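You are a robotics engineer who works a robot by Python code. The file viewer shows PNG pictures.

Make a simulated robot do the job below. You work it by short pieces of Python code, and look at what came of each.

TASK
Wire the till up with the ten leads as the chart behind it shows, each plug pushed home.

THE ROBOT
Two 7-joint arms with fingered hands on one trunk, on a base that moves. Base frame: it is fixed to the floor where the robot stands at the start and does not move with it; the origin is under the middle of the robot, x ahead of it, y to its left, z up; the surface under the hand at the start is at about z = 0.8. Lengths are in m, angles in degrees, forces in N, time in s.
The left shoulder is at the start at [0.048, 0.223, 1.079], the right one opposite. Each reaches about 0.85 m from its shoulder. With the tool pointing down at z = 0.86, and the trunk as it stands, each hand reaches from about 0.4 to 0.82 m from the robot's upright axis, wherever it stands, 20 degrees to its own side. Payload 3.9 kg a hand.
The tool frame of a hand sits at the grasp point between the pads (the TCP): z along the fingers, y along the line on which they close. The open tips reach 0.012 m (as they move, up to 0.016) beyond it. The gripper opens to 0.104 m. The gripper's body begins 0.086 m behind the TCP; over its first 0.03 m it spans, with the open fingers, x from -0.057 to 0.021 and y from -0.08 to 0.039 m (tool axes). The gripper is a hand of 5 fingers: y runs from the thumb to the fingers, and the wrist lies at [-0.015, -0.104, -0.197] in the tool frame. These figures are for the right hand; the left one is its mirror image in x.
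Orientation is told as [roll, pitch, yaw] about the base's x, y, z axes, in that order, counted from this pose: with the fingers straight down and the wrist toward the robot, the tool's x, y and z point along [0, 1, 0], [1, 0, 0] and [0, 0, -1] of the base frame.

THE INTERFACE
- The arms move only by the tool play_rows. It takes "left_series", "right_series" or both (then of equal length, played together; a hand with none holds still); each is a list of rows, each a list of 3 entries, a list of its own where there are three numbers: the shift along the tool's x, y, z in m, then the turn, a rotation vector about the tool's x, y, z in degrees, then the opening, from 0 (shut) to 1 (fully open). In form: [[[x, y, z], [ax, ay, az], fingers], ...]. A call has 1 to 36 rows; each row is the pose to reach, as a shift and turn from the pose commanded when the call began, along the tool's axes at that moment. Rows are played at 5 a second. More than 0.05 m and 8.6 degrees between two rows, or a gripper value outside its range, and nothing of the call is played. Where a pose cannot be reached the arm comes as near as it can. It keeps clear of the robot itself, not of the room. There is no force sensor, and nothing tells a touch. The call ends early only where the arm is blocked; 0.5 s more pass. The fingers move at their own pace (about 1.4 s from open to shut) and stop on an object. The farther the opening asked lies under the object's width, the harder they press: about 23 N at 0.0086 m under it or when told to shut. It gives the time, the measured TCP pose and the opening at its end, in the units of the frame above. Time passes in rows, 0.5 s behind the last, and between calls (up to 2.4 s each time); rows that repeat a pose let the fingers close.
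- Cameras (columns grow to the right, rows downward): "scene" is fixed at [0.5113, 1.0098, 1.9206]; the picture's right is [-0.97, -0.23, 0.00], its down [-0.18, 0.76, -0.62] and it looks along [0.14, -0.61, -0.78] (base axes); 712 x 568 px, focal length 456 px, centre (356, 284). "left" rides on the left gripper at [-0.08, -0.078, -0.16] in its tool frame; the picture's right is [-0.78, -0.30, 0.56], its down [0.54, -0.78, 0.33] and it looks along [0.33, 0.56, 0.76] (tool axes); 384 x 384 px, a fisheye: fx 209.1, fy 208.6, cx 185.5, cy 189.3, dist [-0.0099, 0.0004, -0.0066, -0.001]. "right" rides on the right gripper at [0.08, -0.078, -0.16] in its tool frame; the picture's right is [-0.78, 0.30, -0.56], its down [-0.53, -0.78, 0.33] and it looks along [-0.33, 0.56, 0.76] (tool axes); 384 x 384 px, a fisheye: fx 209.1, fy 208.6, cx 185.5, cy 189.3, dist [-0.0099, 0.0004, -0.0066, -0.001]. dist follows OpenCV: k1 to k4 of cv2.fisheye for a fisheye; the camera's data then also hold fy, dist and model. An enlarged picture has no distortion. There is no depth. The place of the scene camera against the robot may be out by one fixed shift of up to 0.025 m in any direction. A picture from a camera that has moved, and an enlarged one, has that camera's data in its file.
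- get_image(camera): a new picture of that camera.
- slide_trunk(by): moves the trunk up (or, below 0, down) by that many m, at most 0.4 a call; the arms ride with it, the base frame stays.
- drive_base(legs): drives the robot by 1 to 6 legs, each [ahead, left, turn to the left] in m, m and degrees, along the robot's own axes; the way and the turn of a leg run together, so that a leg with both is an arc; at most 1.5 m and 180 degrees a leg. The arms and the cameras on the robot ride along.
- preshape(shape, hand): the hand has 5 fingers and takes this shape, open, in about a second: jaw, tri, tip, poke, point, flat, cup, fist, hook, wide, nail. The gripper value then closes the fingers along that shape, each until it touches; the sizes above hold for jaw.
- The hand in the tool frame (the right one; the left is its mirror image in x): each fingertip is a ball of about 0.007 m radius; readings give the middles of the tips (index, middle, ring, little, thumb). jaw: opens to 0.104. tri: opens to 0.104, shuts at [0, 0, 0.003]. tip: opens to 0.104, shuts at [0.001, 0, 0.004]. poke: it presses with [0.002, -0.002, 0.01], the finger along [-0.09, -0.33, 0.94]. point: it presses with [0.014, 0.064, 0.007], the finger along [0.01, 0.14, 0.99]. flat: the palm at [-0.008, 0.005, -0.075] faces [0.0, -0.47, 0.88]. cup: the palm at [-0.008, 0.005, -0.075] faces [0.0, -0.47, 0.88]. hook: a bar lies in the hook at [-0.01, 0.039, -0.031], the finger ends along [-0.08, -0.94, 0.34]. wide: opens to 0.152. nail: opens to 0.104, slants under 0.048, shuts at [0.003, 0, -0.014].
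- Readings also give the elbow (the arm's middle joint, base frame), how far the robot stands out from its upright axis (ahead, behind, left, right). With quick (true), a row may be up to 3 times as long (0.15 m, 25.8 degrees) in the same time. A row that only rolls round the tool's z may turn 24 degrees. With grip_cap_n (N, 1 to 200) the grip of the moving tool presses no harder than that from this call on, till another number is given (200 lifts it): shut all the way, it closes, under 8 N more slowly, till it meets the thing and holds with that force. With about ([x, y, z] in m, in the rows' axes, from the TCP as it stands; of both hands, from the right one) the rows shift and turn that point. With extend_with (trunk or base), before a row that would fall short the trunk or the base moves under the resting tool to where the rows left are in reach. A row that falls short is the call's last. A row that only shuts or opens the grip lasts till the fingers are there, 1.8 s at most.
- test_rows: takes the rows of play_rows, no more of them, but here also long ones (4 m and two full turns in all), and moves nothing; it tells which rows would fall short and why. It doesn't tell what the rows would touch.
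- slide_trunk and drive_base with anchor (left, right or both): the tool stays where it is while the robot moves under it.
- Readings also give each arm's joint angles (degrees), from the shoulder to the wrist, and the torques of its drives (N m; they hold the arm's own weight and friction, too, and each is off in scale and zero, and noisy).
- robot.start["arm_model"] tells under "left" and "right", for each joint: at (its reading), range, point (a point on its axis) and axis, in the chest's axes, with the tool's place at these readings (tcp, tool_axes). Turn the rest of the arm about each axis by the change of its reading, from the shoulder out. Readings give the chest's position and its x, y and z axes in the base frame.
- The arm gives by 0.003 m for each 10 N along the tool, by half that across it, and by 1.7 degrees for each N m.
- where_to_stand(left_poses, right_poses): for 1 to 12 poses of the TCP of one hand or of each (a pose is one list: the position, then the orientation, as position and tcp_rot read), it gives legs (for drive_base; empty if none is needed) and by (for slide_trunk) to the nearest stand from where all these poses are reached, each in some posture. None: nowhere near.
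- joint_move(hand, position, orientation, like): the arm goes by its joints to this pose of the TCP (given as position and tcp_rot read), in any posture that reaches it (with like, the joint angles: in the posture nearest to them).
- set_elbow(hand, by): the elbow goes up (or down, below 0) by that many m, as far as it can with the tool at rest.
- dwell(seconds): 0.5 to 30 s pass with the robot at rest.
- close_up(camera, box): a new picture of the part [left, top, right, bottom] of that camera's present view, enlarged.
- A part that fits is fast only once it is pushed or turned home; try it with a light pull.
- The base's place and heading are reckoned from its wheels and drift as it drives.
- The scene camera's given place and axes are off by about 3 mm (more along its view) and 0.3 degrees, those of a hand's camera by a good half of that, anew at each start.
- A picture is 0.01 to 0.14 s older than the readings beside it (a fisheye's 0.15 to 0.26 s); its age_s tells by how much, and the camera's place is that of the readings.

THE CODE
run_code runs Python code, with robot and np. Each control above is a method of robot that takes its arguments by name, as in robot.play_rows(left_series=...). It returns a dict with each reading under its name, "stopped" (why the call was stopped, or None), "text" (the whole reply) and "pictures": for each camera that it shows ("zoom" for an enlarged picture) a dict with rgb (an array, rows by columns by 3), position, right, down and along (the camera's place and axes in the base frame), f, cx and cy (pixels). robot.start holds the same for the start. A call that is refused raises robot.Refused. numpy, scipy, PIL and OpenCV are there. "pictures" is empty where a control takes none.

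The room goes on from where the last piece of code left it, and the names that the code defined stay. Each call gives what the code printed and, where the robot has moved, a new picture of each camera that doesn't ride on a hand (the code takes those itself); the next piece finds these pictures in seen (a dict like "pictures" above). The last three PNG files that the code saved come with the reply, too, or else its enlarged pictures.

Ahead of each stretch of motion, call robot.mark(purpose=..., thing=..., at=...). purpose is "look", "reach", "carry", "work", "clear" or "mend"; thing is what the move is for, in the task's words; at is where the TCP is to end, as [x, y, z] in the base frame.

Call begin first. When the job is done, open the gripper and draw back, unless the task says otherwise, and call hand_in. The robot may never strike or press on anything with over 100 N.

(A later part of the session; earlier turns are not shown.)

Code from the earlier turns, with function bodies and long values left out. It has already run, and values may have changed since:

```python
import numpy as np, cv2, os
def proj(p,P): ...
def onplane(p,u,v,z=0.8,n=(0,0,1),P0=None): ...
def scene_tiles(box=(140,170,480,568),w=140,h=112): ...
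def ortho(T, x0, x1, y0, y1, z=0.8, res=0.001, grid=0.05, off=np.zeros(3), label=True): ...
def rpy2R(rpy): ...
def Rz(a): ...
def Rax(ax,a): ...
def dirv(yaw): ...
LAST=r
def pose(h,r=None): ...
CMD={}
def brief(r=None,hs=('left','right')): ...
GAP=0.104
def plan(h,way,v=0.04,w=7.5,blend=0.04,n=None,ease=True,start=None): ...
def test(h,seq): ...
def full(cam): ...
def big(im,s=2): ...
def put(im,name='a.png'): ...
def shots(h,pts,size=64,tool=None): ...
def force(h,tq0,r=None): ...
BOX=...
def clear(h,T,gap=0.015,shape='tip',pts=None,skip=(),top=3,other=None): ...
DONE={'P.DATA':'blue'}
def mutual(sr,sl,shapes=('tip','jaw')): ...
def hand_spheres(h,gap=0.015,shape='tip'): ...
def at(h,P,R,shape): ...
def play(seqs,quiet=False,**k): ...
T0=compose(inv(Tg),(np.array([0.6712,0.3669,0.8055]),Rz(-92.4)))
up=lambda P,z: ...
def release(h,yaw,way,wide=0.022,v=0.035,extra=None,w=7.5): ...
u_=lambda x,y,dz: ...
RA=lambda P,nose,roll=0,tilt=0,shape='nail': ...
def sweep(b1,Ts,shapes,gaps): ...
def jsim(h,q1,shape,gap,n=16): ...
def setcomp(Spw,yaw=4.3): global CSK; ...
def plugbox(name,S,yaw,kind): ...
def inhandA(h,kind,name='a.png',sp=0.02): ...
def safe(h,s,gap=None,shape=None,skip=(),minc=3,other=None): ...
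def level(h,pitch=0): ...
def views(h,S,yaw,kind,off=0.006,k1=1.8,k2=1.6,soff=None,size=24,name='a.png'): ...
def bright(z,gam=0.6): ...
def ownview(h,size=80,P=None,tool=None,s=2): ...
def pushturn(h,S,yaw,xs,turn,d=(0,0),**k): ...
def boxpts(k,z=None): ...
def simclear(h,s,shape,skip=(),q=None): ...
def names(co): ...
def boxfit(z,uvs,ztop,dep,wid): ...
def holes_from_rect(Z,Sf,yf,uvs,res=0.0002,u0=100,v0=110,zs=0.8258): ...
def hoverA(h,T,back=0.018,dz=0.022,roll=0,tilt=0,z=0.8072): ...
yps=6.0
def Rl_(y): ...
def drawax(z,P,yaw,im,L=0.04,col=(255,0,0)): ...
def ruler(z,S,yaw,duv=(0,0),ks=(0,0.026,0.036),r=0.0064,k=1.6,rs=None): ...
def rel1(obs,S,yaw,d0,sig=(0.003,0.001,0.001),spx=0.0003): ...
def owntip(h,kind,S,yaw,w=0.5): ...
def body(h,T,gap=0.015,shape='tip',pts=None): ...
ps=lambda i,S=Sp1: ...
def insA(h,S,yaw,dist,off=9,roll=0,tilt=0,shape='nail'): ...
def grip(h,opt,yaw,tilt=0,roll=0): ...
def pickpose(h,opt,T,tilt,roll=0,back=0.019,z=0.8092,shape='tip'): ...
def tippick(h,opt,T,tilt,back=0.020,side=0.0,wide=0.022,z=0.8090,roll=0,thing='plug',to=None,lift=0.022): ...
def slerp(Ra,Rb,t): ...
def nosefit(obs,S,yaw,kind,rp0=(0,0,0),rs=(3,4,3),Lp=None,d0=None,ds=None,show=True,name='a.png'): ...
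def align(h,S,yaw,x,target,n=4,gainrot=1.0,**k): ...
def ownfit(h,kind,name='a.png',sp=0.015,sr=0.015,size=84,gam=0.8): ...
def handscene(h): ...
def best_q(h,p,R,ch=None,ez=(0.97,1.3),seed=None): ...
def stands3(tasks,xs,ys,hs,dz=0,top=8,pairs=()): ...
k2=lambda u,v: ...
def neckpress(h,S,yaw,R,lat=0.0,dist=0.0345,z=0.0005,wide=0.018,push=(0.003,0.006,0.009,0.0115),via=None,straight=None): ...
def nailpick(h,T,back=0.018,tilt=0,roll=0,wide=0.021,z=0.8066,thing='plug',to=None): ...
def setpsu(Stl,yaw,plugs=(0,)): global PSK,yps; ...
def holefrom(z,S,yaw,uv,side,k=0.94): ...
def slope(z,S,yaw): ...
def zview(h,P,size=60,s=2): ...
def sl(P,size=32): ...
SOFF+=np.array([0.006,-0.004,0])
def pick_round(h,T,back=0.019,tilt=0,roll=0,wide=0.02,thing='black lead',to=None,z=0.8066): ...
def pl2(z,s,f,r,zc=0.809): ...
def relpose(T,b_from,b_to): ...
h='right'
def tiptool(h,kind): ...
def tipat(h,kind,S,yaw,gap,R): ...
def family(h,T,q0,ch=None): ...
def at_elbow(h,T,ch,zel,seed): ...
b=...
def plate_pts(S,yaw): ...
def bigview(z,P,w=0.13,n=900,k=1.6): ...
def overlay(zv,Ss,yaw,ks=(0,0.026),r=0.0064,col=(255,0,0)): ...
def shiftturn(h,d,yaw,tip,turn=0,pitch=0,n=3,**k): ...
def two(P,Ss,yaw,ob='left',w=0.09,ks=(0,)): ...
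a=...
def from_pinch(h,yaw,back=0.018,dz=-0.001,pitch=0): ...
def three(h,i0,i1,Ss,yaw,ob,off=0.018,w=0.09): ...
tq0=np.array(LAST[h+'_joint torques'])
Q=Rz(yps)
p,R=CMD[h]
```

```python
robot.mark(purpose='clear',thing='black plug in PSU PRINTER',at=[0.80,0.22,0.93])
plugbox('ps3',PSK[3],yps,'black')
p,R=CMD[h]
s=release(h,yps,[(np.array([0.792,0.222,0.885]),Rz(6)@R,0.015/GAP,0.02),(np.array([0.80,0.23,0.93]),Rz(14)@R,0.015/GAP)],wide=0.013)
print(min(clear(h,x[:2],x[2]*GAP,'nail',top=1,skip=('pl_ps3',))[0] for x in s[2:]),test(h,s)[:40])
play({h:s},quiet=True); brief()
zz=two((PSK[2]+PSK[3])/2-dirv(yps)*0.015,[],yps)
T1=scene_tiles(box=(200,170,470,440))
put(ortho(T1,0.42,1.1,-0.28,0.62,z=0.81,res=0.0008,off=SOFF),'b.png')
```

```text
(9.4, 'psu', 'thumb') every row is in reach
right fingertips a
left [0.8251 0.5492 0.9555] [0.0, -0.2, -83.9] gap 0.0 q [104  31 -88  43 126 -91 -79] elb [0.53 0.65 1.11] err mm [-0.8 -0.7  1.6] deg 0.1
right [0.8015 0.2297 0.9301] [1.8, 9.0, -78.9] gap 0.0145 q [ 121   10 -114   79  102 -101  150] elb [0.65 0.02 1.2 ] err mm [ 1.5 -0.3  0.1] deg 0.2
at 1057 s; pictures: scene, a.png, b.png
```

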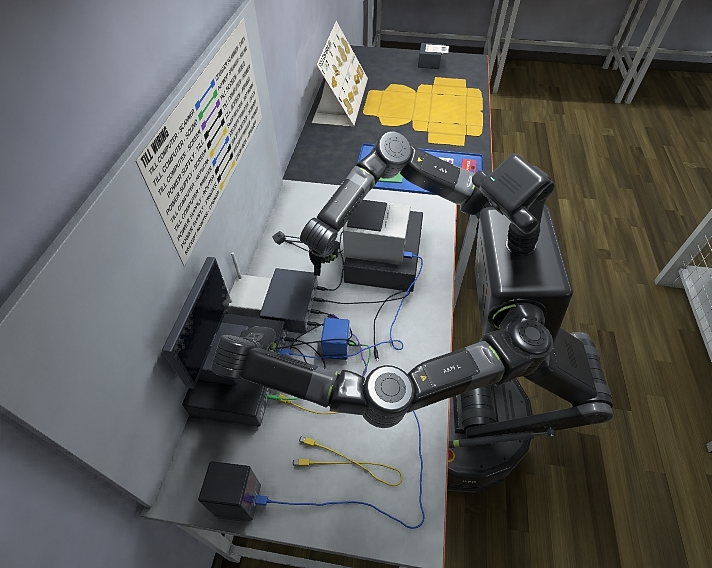

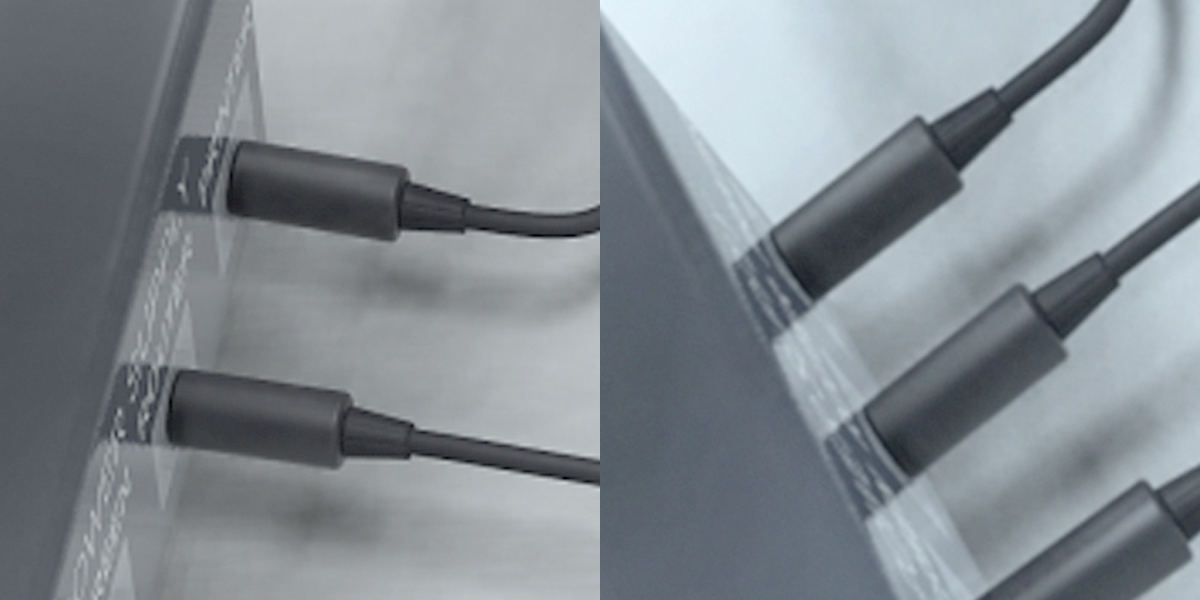

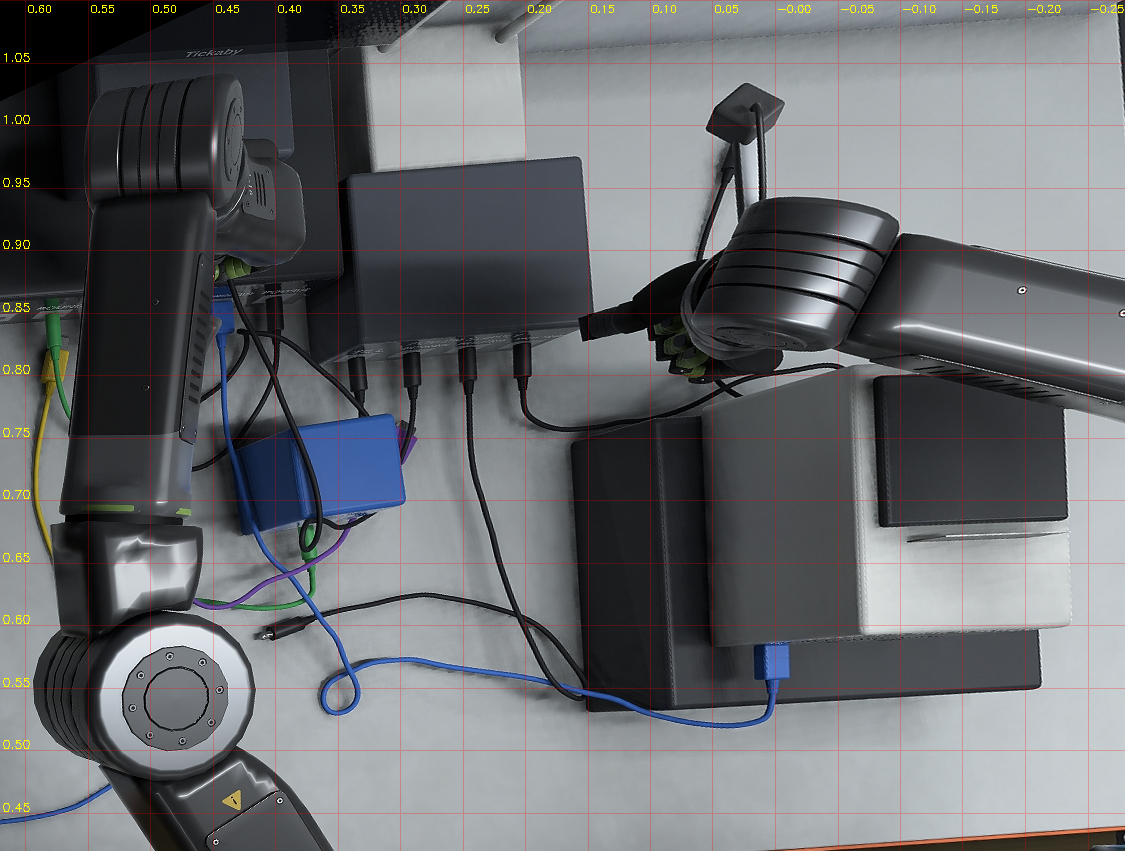

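```python
DONE['PSU.PRINTER']='black'
a=ortho(T0,0.72,1.08,0.02,0.42,z=0.871,res=0.0007,off=SOFF,grid=0.02); b=ortho(T1,0.72,1.08,0.02,0.42,z=0.871,res=0.0007,off=SOFF,grid=0.02)
put(np.hstack([a,b]),'a.png'); print(a.shape)
a=ortho(T0,0.88,1.0,0.22,0.40,z=0.826,res=0.0002,off=SOFF,grid=0.02); put(a,'b.png')
```

```text
Traceback (most recent call last):
  File "code464", line 2, in <module>
    a=ortho(T0,0.72,1.08,0.02,0.42,z=0.871,res=0.0007,off=SOFF,grid=0.02); b=ortho(T1,0.72,1.08,0.02,0.42,z=0.871,res=0.0007,off=SOFF,grid=0.02)
  File "code5", line 16, in ortho
    uv=proj(t,P); H,W=t['rgb'].shape[:2]
  File "code2", line 20, in proj
    P=np.asarray(P,float); D=P-np.array(p['position'])
                                        ~^^^^^^^^^^^^
IndexError: only integers, slices (`:`), ellipsis (`...`), numpy.newaxis (`None`) and integer or boolean arrays are valid indices
at 1057 s; pictures: none, as the robot has not moved
```

```python
print(type(T0),len(T0))
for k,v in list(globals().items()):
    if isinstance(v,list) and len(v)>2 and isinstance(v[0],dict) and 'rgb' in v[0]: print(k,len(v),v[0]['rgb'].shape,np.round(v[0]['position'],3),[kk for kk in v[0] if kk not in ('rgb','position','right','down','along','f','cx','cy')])
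print(robot.start['pictures'].keys(),robot.start['pictures']['scene']['rgb'].shape)
```

```text
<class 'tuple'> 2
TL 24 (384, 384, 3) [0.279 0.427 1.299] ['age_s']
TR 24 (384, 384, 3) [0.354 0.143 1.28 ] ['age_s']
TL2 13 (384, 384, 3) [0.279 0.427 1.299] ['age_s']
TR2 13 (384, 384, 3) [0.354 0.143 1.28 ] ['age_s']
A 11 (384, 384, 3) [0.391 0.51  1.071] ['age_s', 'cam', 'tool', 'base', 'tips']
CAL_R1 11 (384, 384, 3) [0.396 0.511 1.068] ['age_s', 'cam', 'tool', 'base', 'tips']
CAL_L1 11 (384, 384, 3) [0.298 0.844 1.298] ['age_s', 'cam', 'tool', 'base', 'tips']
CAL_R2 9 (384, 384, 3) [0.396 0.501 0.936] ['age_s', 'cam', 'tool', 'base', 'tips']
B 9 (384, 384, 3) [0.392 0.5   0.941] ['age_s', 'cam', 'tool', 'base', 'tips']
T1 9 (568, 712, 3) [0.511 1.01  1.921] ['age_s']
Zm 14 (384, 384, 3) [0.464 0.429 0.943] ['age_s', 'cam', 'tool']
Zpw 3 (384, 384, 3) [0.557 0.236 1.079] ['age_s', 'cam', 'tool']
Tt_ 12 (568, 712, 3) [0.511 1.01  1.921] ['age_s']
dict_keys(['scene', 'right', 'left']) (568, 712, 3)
at 1057 s; pictures: none, as the robot has not moved
```

```python
ST=[robot.start['pictures']['scene']]
a=ortho(ST,0.72,1.08,0.02,0.42,z=0.871,res=0.0007,off=SOFF,grid=0.02); b=ortho(T1,0.72,1.08,0.02,0.42,z=0.871,res=0.0007,off=SOFF,grid=0.02)
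put(np.hstack([a,b]),'a.png'); print(a.shape)
a=ortho(ST,0.86,1.02,0.20,0.42,z=0.826,res=0.0003,off=SOFF,grid=0.02); put(np.clip(a*1.2,0,255),'b.png')
print(BOX['router'],BOX['comp'],BOX['cash'],BOX['printer'])
```

```text
(515, 572, 3)
((np.float64(0.9385380653604442), np.float64(0.36378033412517813)), 4.6, 0.115, 0.12, 0.8, 0.867) ((np.float64(0.8367586024823588), np.float64(0.6598646616806166)), 4.4, 0.192, 0.278, 0.8, 0.87) ((np.float64(0.5237242320146388), np.float64(0.1463801888930344)), 3.6, 0.219, 0.274, 0.8, 0.886) ((np.float64(0.5707242320146387), np.float64(0.11938018889303438)), 3.2, 0.178, 0.14, 0.886, 1.014)
at 1057 s; pictures: a.png, b.png
```

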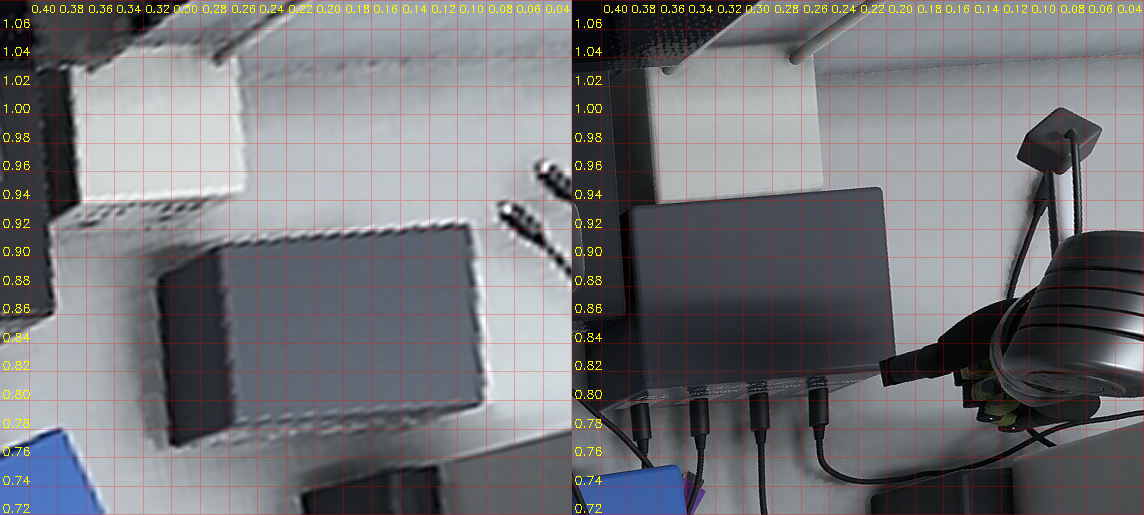

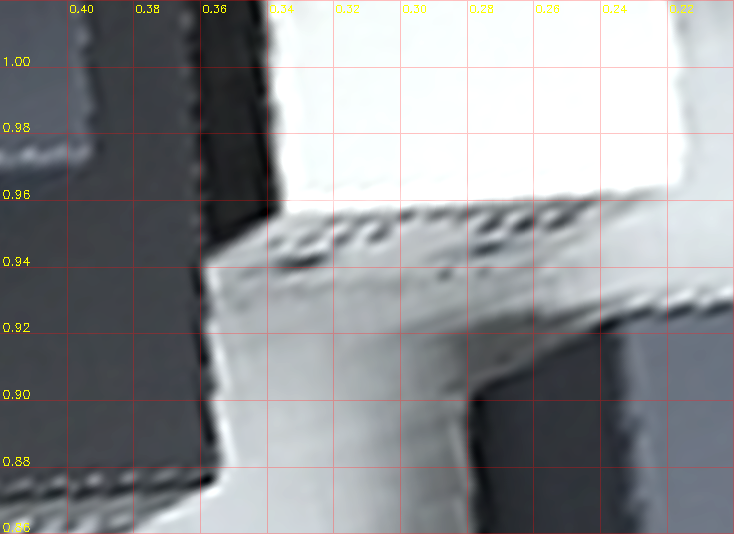

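```python
PSU0=np.array([0.8534,0.1724]); RN=np.array([0.9465,0.330,0.826]); RP=np.array([0.951,0.274,0.826]); yro=4.6
keep=dict(BOX); Sk0=[x.copy() for x in PSK]
def psu_at(dx,dy,yaw=5.3):
    c_=PSU0+[dx,dy]; fl=c_+(-dirv(yaw)*0.0635+dirv(yaw+90)*0.089)[:2]
    BOX['psu']=(tuple(fl),yaw,0.127,0.178,0.8,0.871)
    for k in ('pl_till','pl_ps1','pl_ps2','pl_ps3'): BOX.pop(k,None)
for dy in (-0.036,-0.06,-0.09):
    psu_at(0.024,dy); print('dy',dy)
    for hh in ('left','right'):
        for tilt in (8,14):
            for roll in ((0,12,24) if hh=='left' else (0,-8,-16)):
                Ti=insA(hh,RP,yro,0.016,off=4,roll=roll,tilt=tilt); print('  ',hh,'tilt',tilt,'roll',roll,clear(hh,Ti,0.010,'nail',top=3))
BOX.clear(); BOX.update(keep)
```

```text
dy -0.036
   left tilt 8 roll 0 [(-13.2, 'psu', 'thumb'), (1.6, 'router', 'index'), (17.9, 'table', 'index')]
   left tilt 8 roll 12 [(-3.0, 'psu', 'thumb'), (1.1, 'router', 'index'), (15.3, 'table', 'index')]
   left tilt 8 roll 24 [(1.0, 'router', 'index'), (3.4, 'psu', 'thumb'), (12.9, 'table', 'index')]
   left tilt 14 roll 0 [(-13.3, 'psu', 'thumb'), (3.2, 'router', 'thumb'), (17.8, 'table', 'index')]
   left tilt 14 roll 12 [(-3.3, 'psu', 'thumb'), (3.2, 'router', 'thumb'), (15.2, 'table', 'index')]
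   left tilt 14 roll 24 [(2.8, 'psu', 'thumb'), (3.0, 'router', 'thumb'), (12.8, 'table', 'index')]
   right tilt 8 roll 0 [(-2.7, 'psu', 'index'), (1.5, 'router', 'thumb'), (7.9, 'ant1', 'cam')]
   right tilt 8 roll -8 [(-11.7, 'panel', 'cam'), (0.2, 'psu', 'index'), (1.5, 'router', 'thumb')]
   right tilt 8 roll -16 [(-21.4, 'panel', 'cam'), (1.5, 'router', 'thumb'), (4.4, 'psu', 'index')]
   right tilt 14 roll 0 [(-4.9, 'psu', 'index'), (2.9, 'router', 'thumb'), (16.2, 'panel', 'cam')]
   right tilt 14 roll -8 [(-1.2, 'psu', 'index'), (-0.7, 'panel', 'cam'), (2.9, 'router', 'thumb')]
   right tilt 14 roll -16 [(-3.5, 'panel', 'cam'), (2.9, 'router', 'thumb'), (3.4, 'psu', 'index')]
dy -0.06
   left tilt 8 roll 0 [(1.6, 'router', 'index'), (10.6, 'psu', 'thumb'), (17.9, 'table', 'index')]
   left tilt 8 roll 12 [(1.1, 'router', 'index'), (15.3, 'table', 'index'), (20.9, 'psu', 'thumb')]
   left tilt 8 roll 24 [(1.0, 'router', 'index'), (12.9, 'table', 'index'), (18.3, 'ant2', 'cam')]
   left tilt 14 roll 0 [(3.2, 'router', 'thumb'), (10.6, 'psu', 'thumb'), (17.8, 'table', 'index')]
   left tilt 14 roll 12 [(3.2, 'router', 'thumb'), (15.2, 'table', 'index'), (20.6, 'psu', 'thumb')]
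   left tilt 14 roll 24 [(3.0, 'router', 'thumb'), (12.8, 'table', 'index'), (26.5, 'psu', 'thumb')]
   right tilt 8 roll 0 [(1.5, 'router', 'thumb'), (7.9, 'ant1', 'cam'), (10.8, 'panel', 'cam')]
   right tilt 8 roll -8 [(-11.7, 'panel', 'cam'), (1.5, 'router', 'thumb'), (10.3, 'ant1', 'cam')]
   right tilt 8 roll -16 [(-21.4, 'panel', 'cam'), (1.5, 'router', 'thumb'), (13.3, 'scrbase', 'wrist')]
   right tilt 14 roll 0 [(2.9, 'router', 'thumb'), (16.2, 'panel', 'cam'), (17.8, 'table', 'index')]
   right tilt 14 roll -8 [(-0.7, 'panel', 'cam'), (2.9, 'router', 'thumb'), (17.8, 'table', 'thumb')]
   right tilt 14 roll -16 [(-3.5, 'panel', 'cam'), (2.9, 'router', 'thumb'), (16.2, 'table', 'thumb')]
dy -0.09
   left tilt 8 roll 0 [(1.6, 'router', 'index'), (17.9, 'table', 'index'), (34.2, 'wall', 'cam')]
   left tilt 8 roll 12 [(1.1, 'router', 'index'), (15.3, 'table', 'index'), (23.6, 'ant2', 'cam')]
   left tilt 8 roll 24 [(1.0, 'router', 'index'), (12.9, 'table', 'index'), (18.3, 'ant2', 'cam')]
   left tilt 14 roll 0 [(3.2, 'router', 'thumb'), (17.8, 'table', 'index'), (39.4, 'psu', 'thumb')]
   left tilt 14 roll 12 [(3.2, 'router', 'thumb'), (15.2, 'table', 'index'), (38.1, 'ant2', 'cam')]
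   left tilt 14 roll 24 [(3.0, 'router', 'thumb'), (12.8, 'table', 'index'), (35.1, 'ant2', 'cam')]
   right tilt 8 roll 0 [(1.5, 'router', 'thumb'), (7.9, 'ant1', 'cam'), (10.8, 'panel', 'cam')]
   right tilt 8 roll -8 [(-11.7, 'panel', 'cam'), (1.5, 'router', 'thumb'), (10.3, 'ant1', 'cam')]
   right tilt 8 roll -16 [(-21.4, 'panel', 'cam'), (1.5, 'router', 'thumb'), (13.3, 'scrbase', 'wrist')]
   right tilt 14 roll 0 [(2.9, 'router', 'thumb'), (16.2, 'panel', 'cam'), (17.8, 'table', 'index')]
   right tilt 14 roll -8 [(-0.7, 'panel', 'cam'), (2.9, 'router', 'thumb'), (17.8, 'table', 'thumb')]
   right tilt 14 roll -16 [(-3.5, 'panel', 'cam'), (2.9, 'router', 'thumb'), (16.2, 'table', 'thumb')]
at 1057 s; pictures: none, as the robot has not moved
```

```python
for dy in (-0.036,-0.06):
    psu_at(0.024,dy); print('dy',dy)
    for tilt in (8,14,20):
        for roll in (0,-8,-16):
            R_=grip('left','B',yro,tilt,roll); Ti=at('left',RP-dirv(yro)*0.016,R_,'nail')
            print('  tilt',tilt,'roll',roll,'wrist',np.round(Ti[0]+R_@np.array([0.015,-0.104,-0.197]),3),clear('left',Ti,0.010,'nail',top=4))
BOX.clear(); BOX.update(keep)
```

```text
dy -0.036
  tilt 8 roll 0 wrist [0.919 0.375 1.009] [(-23.8, 'router', 'ring'), (-5.5, 'psu', 'index'), (18.0, 'table', 'index'), (29.9, 'panel', 'wrist')]
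  tilt 8 roll -8 wrist [0.917 0.399 0.993] [(-23.6, 'router', 'ring'), (-1.5, 'psu', 'index'), (18.0, 'table', 'thumb'), (29.2, 'panel', 'wrist')]
  tilt 8 roll -16 wrist [0.916 0.421 0.974] [(-23.6, 'router', 'ring'), (3.2, 'psu', 'index'), (5.2, 'scrbase', 'wrist'), (16.4, 'table', 'thumb')]
  tilt 14 roll 0 wrist [0.9   0.373 1.007] [(-21.0, 'router', 'ring'), (-5.4, 'psu', 'index'), (18.0, 'table', 'index'), (45.6, 'ant2', 'little')]
  tilt 14 roll -8 wrist [0.898 0.397 0.991] [(-20.9, 'router', 'ring'), (-1.6, 'psu', 'index'), (18.1, 'table', 'thumb'), (37.0, 'scrbase', 'wrist')]
  tilt 14 roll -16 wrist [0.897 0.419 0.972] [(-20.9, 'router', 'ring'), (2.9, 'psu', 'index'), (10.1, 'scrbase', 'wrist'), (16.5, 'table', 'thumb')]
  tilt 20 roll 0 wrist [0.882 0.372 1.003] [(-18.0, 'router', 'ring'), (-5.4, 'psu', 'index'), (18.1, 'table', 'index'), (47.3, 'speaker', 'cam')]
  tilt 20 roll -8 wrist [0.88  0.395 0.987] [(-18.0, 'router', 'ring'), (-1.8, 'psu', 'index'), (18.2, 'table', 'thumb'), (37.6, 'speaker', 'cam')]
  tilt 20 roll -16 wrist [0.878 0.417 0.968] [(-18.0, 'router', 'ring'), (2.6, 'psu', 'index'), (16.5, 'table', 'thumb'), (19.4, 'scrbase', 'wrist')]
dy -0.06
  tilt 8 roll 0 wrist [0.919 0.375 1.009] [(-23.8, 'router', 'ring'), (18.0, 'table', 'index'), (18.4, 'psu', 'index'), (29.9, 'panel', 'wrist')]
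  tilt 8 roll -8 wrist [0.917 0.399 0.993] [(-23.6, 'router', 'ring'), (18.0, 'table', 'thumb'), (22.4, 'psu', 'index'), (29.2, 'panel', 'wrist')]
  tilt 8 roll -16 wrist [0.916 0.421 0.974] [(-23.6, 'router', 'ring'), (5.2, 'scrbase', 'wrist'), (16.4, 'table', 'thumb'), (27.1, 'psu', 'index')]
  tilt 14 roll 0 wrist [0.9   0.373 1.007] [(-21.0, 'router', 'ring'), (18.0, 'table', 'index'), (18.5, 'psu', 'index'), (45.6, 'ant2', 'little')]
  tilt 14 roll -8 wrist [0.898 0.397 0.991] [(-20.9, 'router', 'ring'), (18.1, 'table', 'thumb'), (22.3, 'psu', 'index'), (37.0, 'scrbase', 'wrist')]
  tilt 14 roll -16 wrist [0.897 0.419 0.972] [(-20.9, 'router', 'ring'), (10.1, 'scrbase', 'wrist'), (16.5, 'table', 'thumb'), (26.8, 'psu', 'index')]
  tilt 20 roll 0 wrist [0.882 0.372 1.003] [(-18.0, 'router', 'ring'), (18.1, 'table', 'index'), (18.5, 'psu', 'index'), (47.3, 'speaker', 'cam')]
  tilt 20 roll -8 wrist [0.88  0.395 0.987] [(-18.0, 'router', 'ring'), (18.2, 'table', 'thumb'), (22.1, 'psu', 'index'), (37.6, 'speaker', 'cam')]
  tilt 20 roll -16 wrist [0.878 0.417 0.968] [(-18.0, 'router', 'ring'), (16.5, 'table', 'thumb'), (19.4, 'scrbase', 'wrist'), (26.5, 'psu', 'index')]
at 1057 s; pictures: none, as the robot has not moved
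```

```python
z=sl([0.76,0.40,0.87],90); put(big(bright(z)['rgb'],1.4),'a.png')
put(big(full('left')['rgb'],2.4),'b.png')
```

```text
at 1057 s; pictures: a.png, b.png
```

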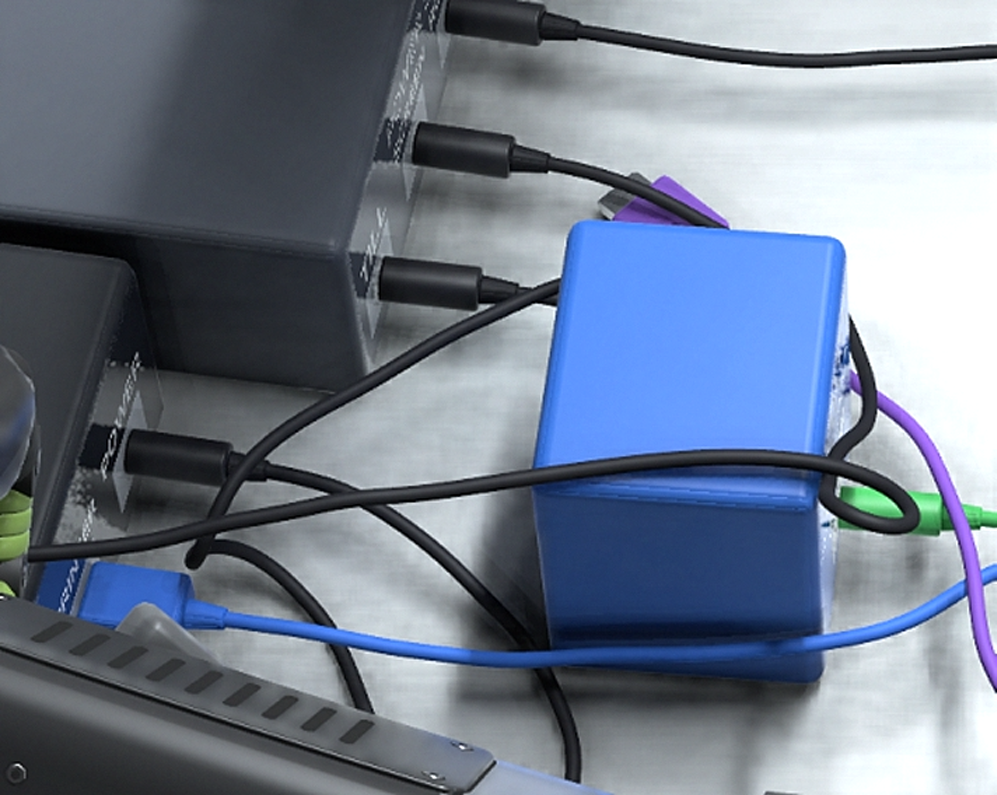

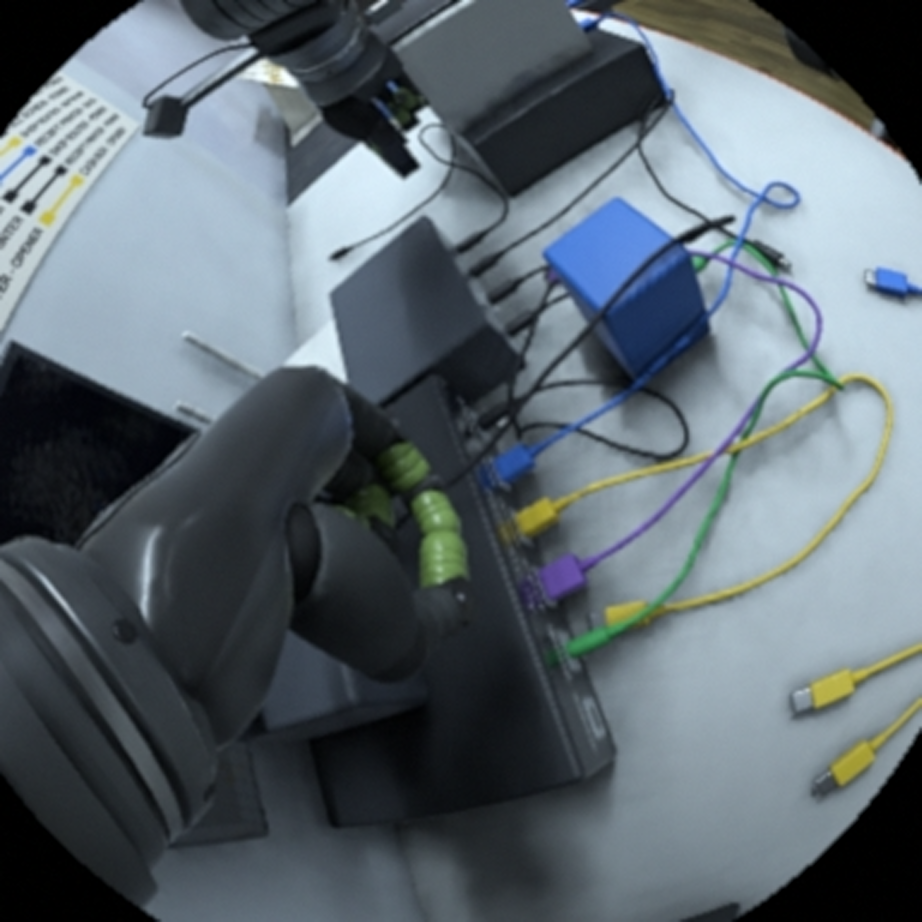

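```python
zl=bigview(shots('left',[np.array([0.70,0.41,0.9])],size=130,tool=pose('left'))[0],np.array([0.70,0.41,0.9]),w=0.16,k=1.6); im=zl['rgb'].copy()
for (u,v),col in (((760,459),(255,0,0)),((560,477),(0,255,0)),((912,510),(255,255,0)),((868,400),(255,0,255))):
    for zz_ in np.arange(0.83,0.96,0.01):
        P=onplane(z,u/1.4,v/1.4,zz_); uv=proj(zl,P)
        cv2.circle(im,tuple(int(x) for x in uv),2,col,-1)
        if round(zz_*100)%2==0: cv2.putText(im,'%.2f'%zz_,tuple(int(x) for x in uv),0,0.4,col,1)
put(im,'a.png')
```

```text
at 1057 s; pictures: a.png
```

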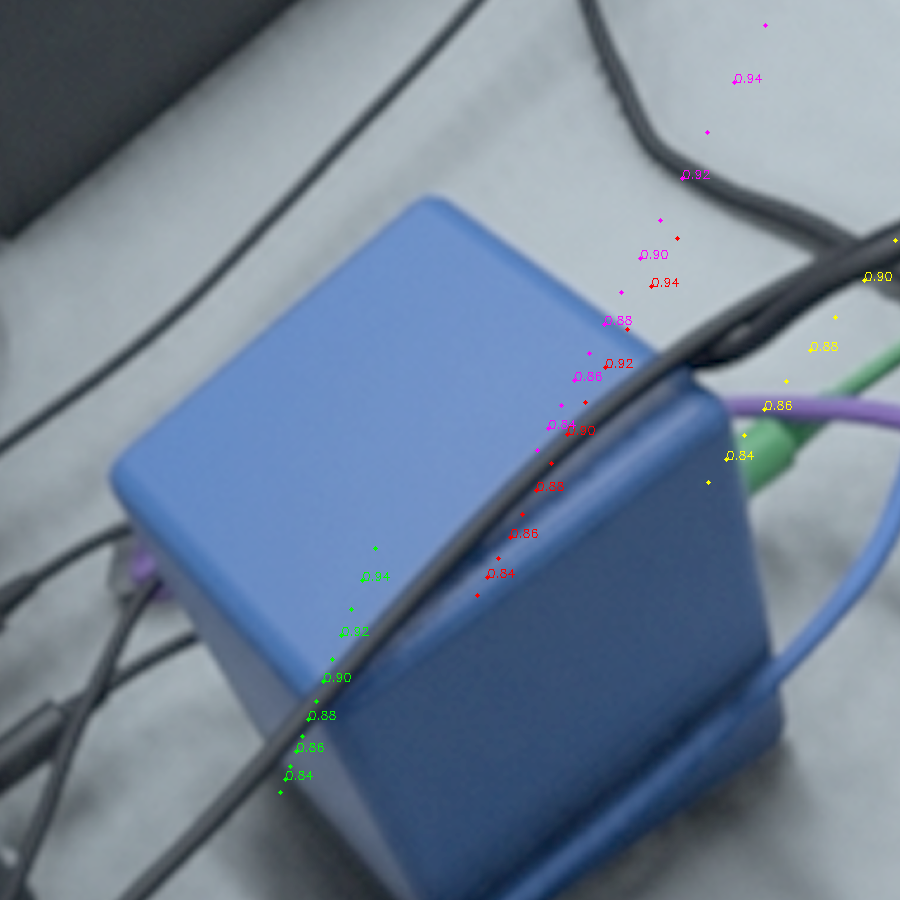

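```python
for uv,zc in (((912,510),0.905),((870,472),0.903),((860,520),0.895),((828,480),0.885),((760,459),0.899)): print(np.round(onplane(z,uv[0]/1.4,uv[1]/1.4,zc),4))
def hookR(yaw,lean): return Rax(dirv(yaw),-lean)@rpy2R([0,0,yaw+90])
for lean in (15,22,30):
    R_=hookR(yps,lean); S_,N_=hand_spheres('right',0.095,'tip'); it=S_[N_=='index'][0,:3]
    for zt in (0.853,0.86):
        Pk=np.array([0.843,0.3805,zt]); T_=(Pk-R_@it,R_); print(lean,zt,np.round(T_[0],3),clear('right',T_,0.095,'tip',top=4))
print(it)
```

```text
[0.6478 0.4287 0.905 ]
[0.66   0.4197 0.903 ]
[0.6605 0.4283 0.895 ]
[0.672  0.4134 0.885 ]
[0.6868 0.4197 0.899 ]
15 0.853 [0.849 0.329 0.871] [(-0.5, 'psu', 'index'), (8.2, 'comp', 'index'), (24.1, 'pl_pcpower', 'index'), (42.5, 'pl_till', 'index')]
15 0.86 [0.849 0.329 0.878] [(-0.5, 'psu', 'index'), (8.2, 'comp', 'index'), (29.2, 'pl_pcpower', 'index'), (45.7, 'pl_till', 'index')]
22 0.853 [0.849 0.332 0.877] [(-0.5, 'psu', 'index'), (8.2, 'comp', 'index'), (24.1, 'pl_pcpower', 'index'), (42.5, 'pl_till', 'index')]
22 0.86 [0.849 0.332 0.884] [(-0.5, 'psu', 'index'), (8.2, 'comp', 'index'), (29.2, 'pl_pcpower', 'index'), (45.7, 'pl_till', 'index')]
30 0.853 [0.848 0.336 0.884] [(-0.5, 'psu', 'index'), (8.2, 'comp', 'index'), (23.8, 'pl_pcpower', 'index'), (42.5, 'pl_till', 'index')]
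30 0.86 [0.848 0.336 0.891] [(-0.5, 'psu', 'index'), (8.2, 'comp', 'index'), (29.2, 'pl_pcpower', 'index'), (45.7, 'pl_till', 'index')]
[0.001  0.0545 0.004 ]
at 1057 s; pictures: none, as the robot has not moved
```

```python
Pc=np.array([0.654,0.424,0.899]); Rlc=rpy2R([0,0,-86]); Tl=at('left',Pc+[0,0,0.03],Rlc,'nail')
robot.mark(purpose='reach',thing="screen's power cable, to lift it off the speaker",at=[float(x) for x in Tl[0]])
p,R=CMD['right']; Rw=hookR(yps,12)
sR=plan('right',[(np.array([0.835,0.2,0.97]),rpy2R([0,0,10]),0.03/GAP,0.02),(np.array([0.85,0.185,0.955]),Rw,1.0)],w=8.4)
sL=plan('left',[(np.array([0.70,0.46,0.965]),Rlc,0.036/GAP,0.04),(Tl[0],Rlc,0.036/GAP)],n=len(sR))
a_,b_=safe('right',sR),safe('left',sL); mutual(sR,sL,('nail','nail'))
if a_ and b_: play({'left':sL,'right':sR},quiet=True)
brief(); print(LAST['right_fingertips'])
zl=bigview(shots('left',[Pc],size=130,tool=pose('left'))[0],Pc,w=0.12,k=1.6); im=zl['rgb'].copy(); cv2.circle(im,tuple(int(x) for x in proj(zl,Pc)),4,(255,0,0),-1); put(im,'a.png')
z=sl(Pc,48); im=big(bright(z)['rgb'],1.2).copy(); cv2.circle(im,tuple(int(x) for x in proj(z,Pc)*1.2),4,(255,0,0),-1); put(im,'b.png')
```

```text
right 23 rows; clear (41.6, 'printer', 'palm', 2) q [111.  29. -96.  67. 119. -78. -49.] OK
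left 23 rows; clear (31.2, 'speaker', 'index', 22) q [103.  53. -91. 107. 120. -65. -46.] OK
mutual (158.4, 'other palm', 'cam')
left [0.6565 0.4227 0.915 ] [0.0, 0.0, -85.8] gap 0.0358 q [104  52 -91 108 120 -65 -45] elb [0.44 0.73 1.1 ] err mm [-0.6 -0.5  0.7] deg 0.2
right [0.8494 0.185  0.9561] [-0.2, 11.8, 95.5] gap 0.094 q [111  30 -95  68 119 -78 -49] elb [ 0.65 -0.09  1.14] err mm [-0.6  0.   1.1] deg 0.3
[[0.001, 0.0537, 0.0041], [-0.0093, -0.0032, -0.0462], [-0.0254, -0.0072, -0.0543], [-0.0359, -0.0088, -0.0621], [0.0003, -0.0585, 0.0009]]
at 1064 s; pictures: scene, a.png, b.png
```

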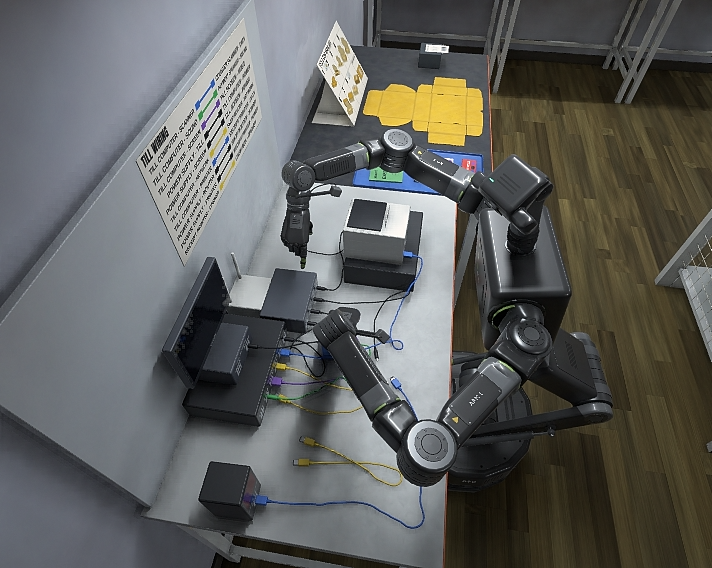

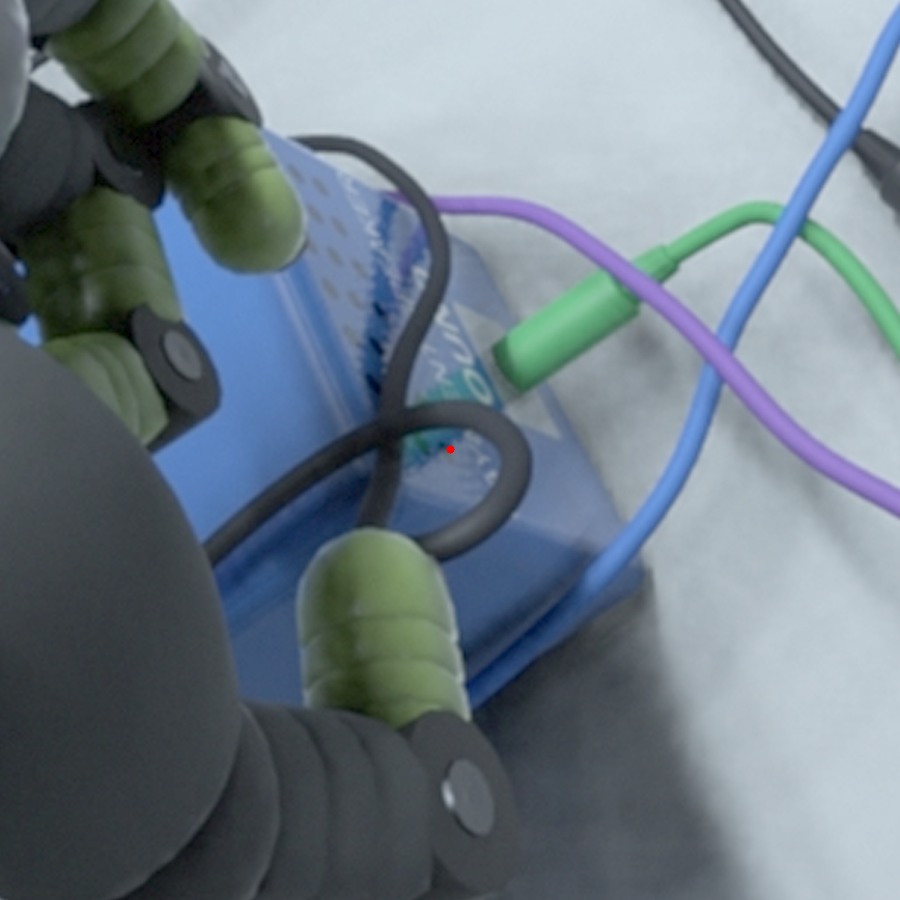

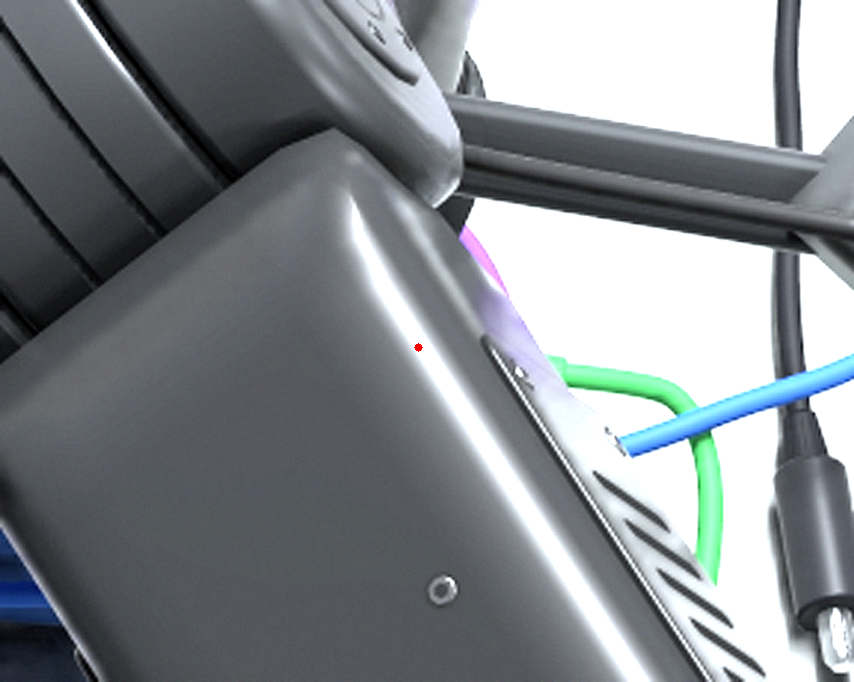

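```python
Cs=np.array(z['position'])
def onray(P0,zv,uv):
    ts=np.linspace(-0.04,0.04,161); Ps=P0+np.outer(ts,(Cs-P0)/np.linalg.norm(Cs-P0)); e=np.linalg.norm(proj(zv,Ps)-np.array(uv),axis=1); i=e.argmin(); print(np.round(Ps[i],4),round(e[i])); return Ps[i]
a=onray(np.array([0.6478,0.4287,0.905]),zl,(522,470)); b=onray(np.array([0.66,0.4197,0.903]),zl,(450,412)); c_=onray(np.array([0.6605,0.4283,0.895]),zl,(450,545))
```

```text
[0.6484 0.4262 0.9007] 45
[0.6632 0.407  0.8817] 34
[0.6593 0.4328 0.9027] 35
at 1064 s; pictures: none, as the robot has not moved
```

```python
Pc=onplane(zl,462,482,0.90); print(Pc); Pc[2]=0.897; Tl=at('left',Pc,Rlc,'nail'); print(clear('left',Tl,0.036,'nail'))
robot.mark(purpose='carry',thing="screen's power cable, off the speaker's corner",at=[0.74,0.34,0.95])
play({'left':plan('left',[(Tl[0],Rlc,0.036/GAP)],n=3)+[(Tl[0],Rlc,0.0)]},quiet=True,grip_cap_n=8); brief()
zl=bigview(shots('left',[Pc],size=130,tool=pose('left'))[0],Pc,w=0.12,k=1.6); put(zl['rgb'],'a.png')
```

```text
[0.6532 0.429  0.9   ]
[(7.3, 'speaker', 'middle'), (59.8, 'pl_spk', 'index'), (89.0, 'table', 'index')]
left [0.6553 0.4279 0.883 ] [0.1, -0.1, -85.8] gap 0.0092 q [100  53 -92 108 117 -62 -47] elb [0.43 0.73 1.08] err mm [-1.  -0.3  0.7] deg 0.2
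right [0.8494 0.1848 0.9549] [-0.1, 11.8, 95.6] gap 0.0941 q [111  30 -95  68 119 -78 -49] elb [ 0.65 -0.09  1.14] err mm [-0.6 -0.2 -0.1] deg 0.2
at 1068 s; pictures: scene, a.png
```

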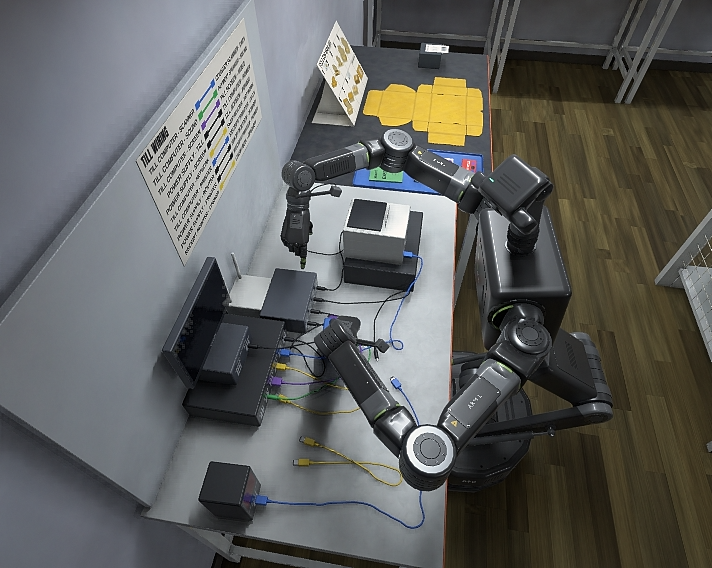

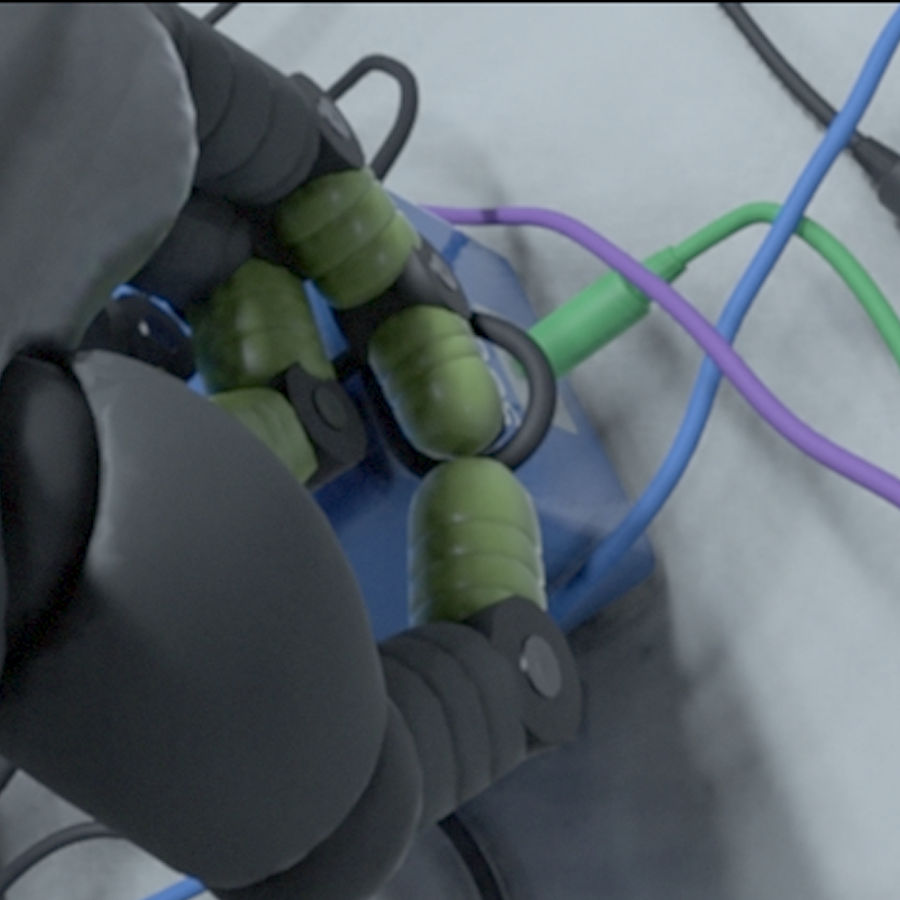

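```python
p,R=CMD['left']
play({'left':[(p,R,0.0)]+plan('left',[(p+[0,-0.003,0.035],R,0.0)],n=4)},quiet=True); brief(); print(LAST['left_fingertips'])
zl=bigview(shots('left',[Pc+[0,0,0.03]],size=150,tool=pose('left'))[0],Pc+[0,0,0.03],w=0.14,k=1.6); put(zl['rgb'],'a.png')
zr=bigview(shots('right',[Pc],size=90,tool=pose('right'))[0],Pc,w=0.2,k=1.8); put(zr['rgb'],'b.png')
```

```text
left [0.6545 0.425  0.9178] [0.1, -0.1, -85.8] gap 0.0 q [103  53 -89 108 120 -66 -45] elb [0.44 0.73 1.09] err mm [-1.8 -0.2  0.5] deg 0.2
right [0.8495 0.1847 0.955 ] [-0.1, 11.8, 95.6] gap 0.0945 q [111  30 -95  68 119 -78 -49] elb [ 0.65 -0.09  1.14] err mm [-0.5 -0.3  0. ] deg 0.2
[[-0.01, 0.0025, -0.0134], [0.0091, -0.0027, -0.0595], [0.0254, -0.0053, -0.0639], [0.0368, -0.0051, -0.0705], [-0.0049, -0.01, -0.0137]]
at 1073 s; pictures: scene, a.png, b.png
```

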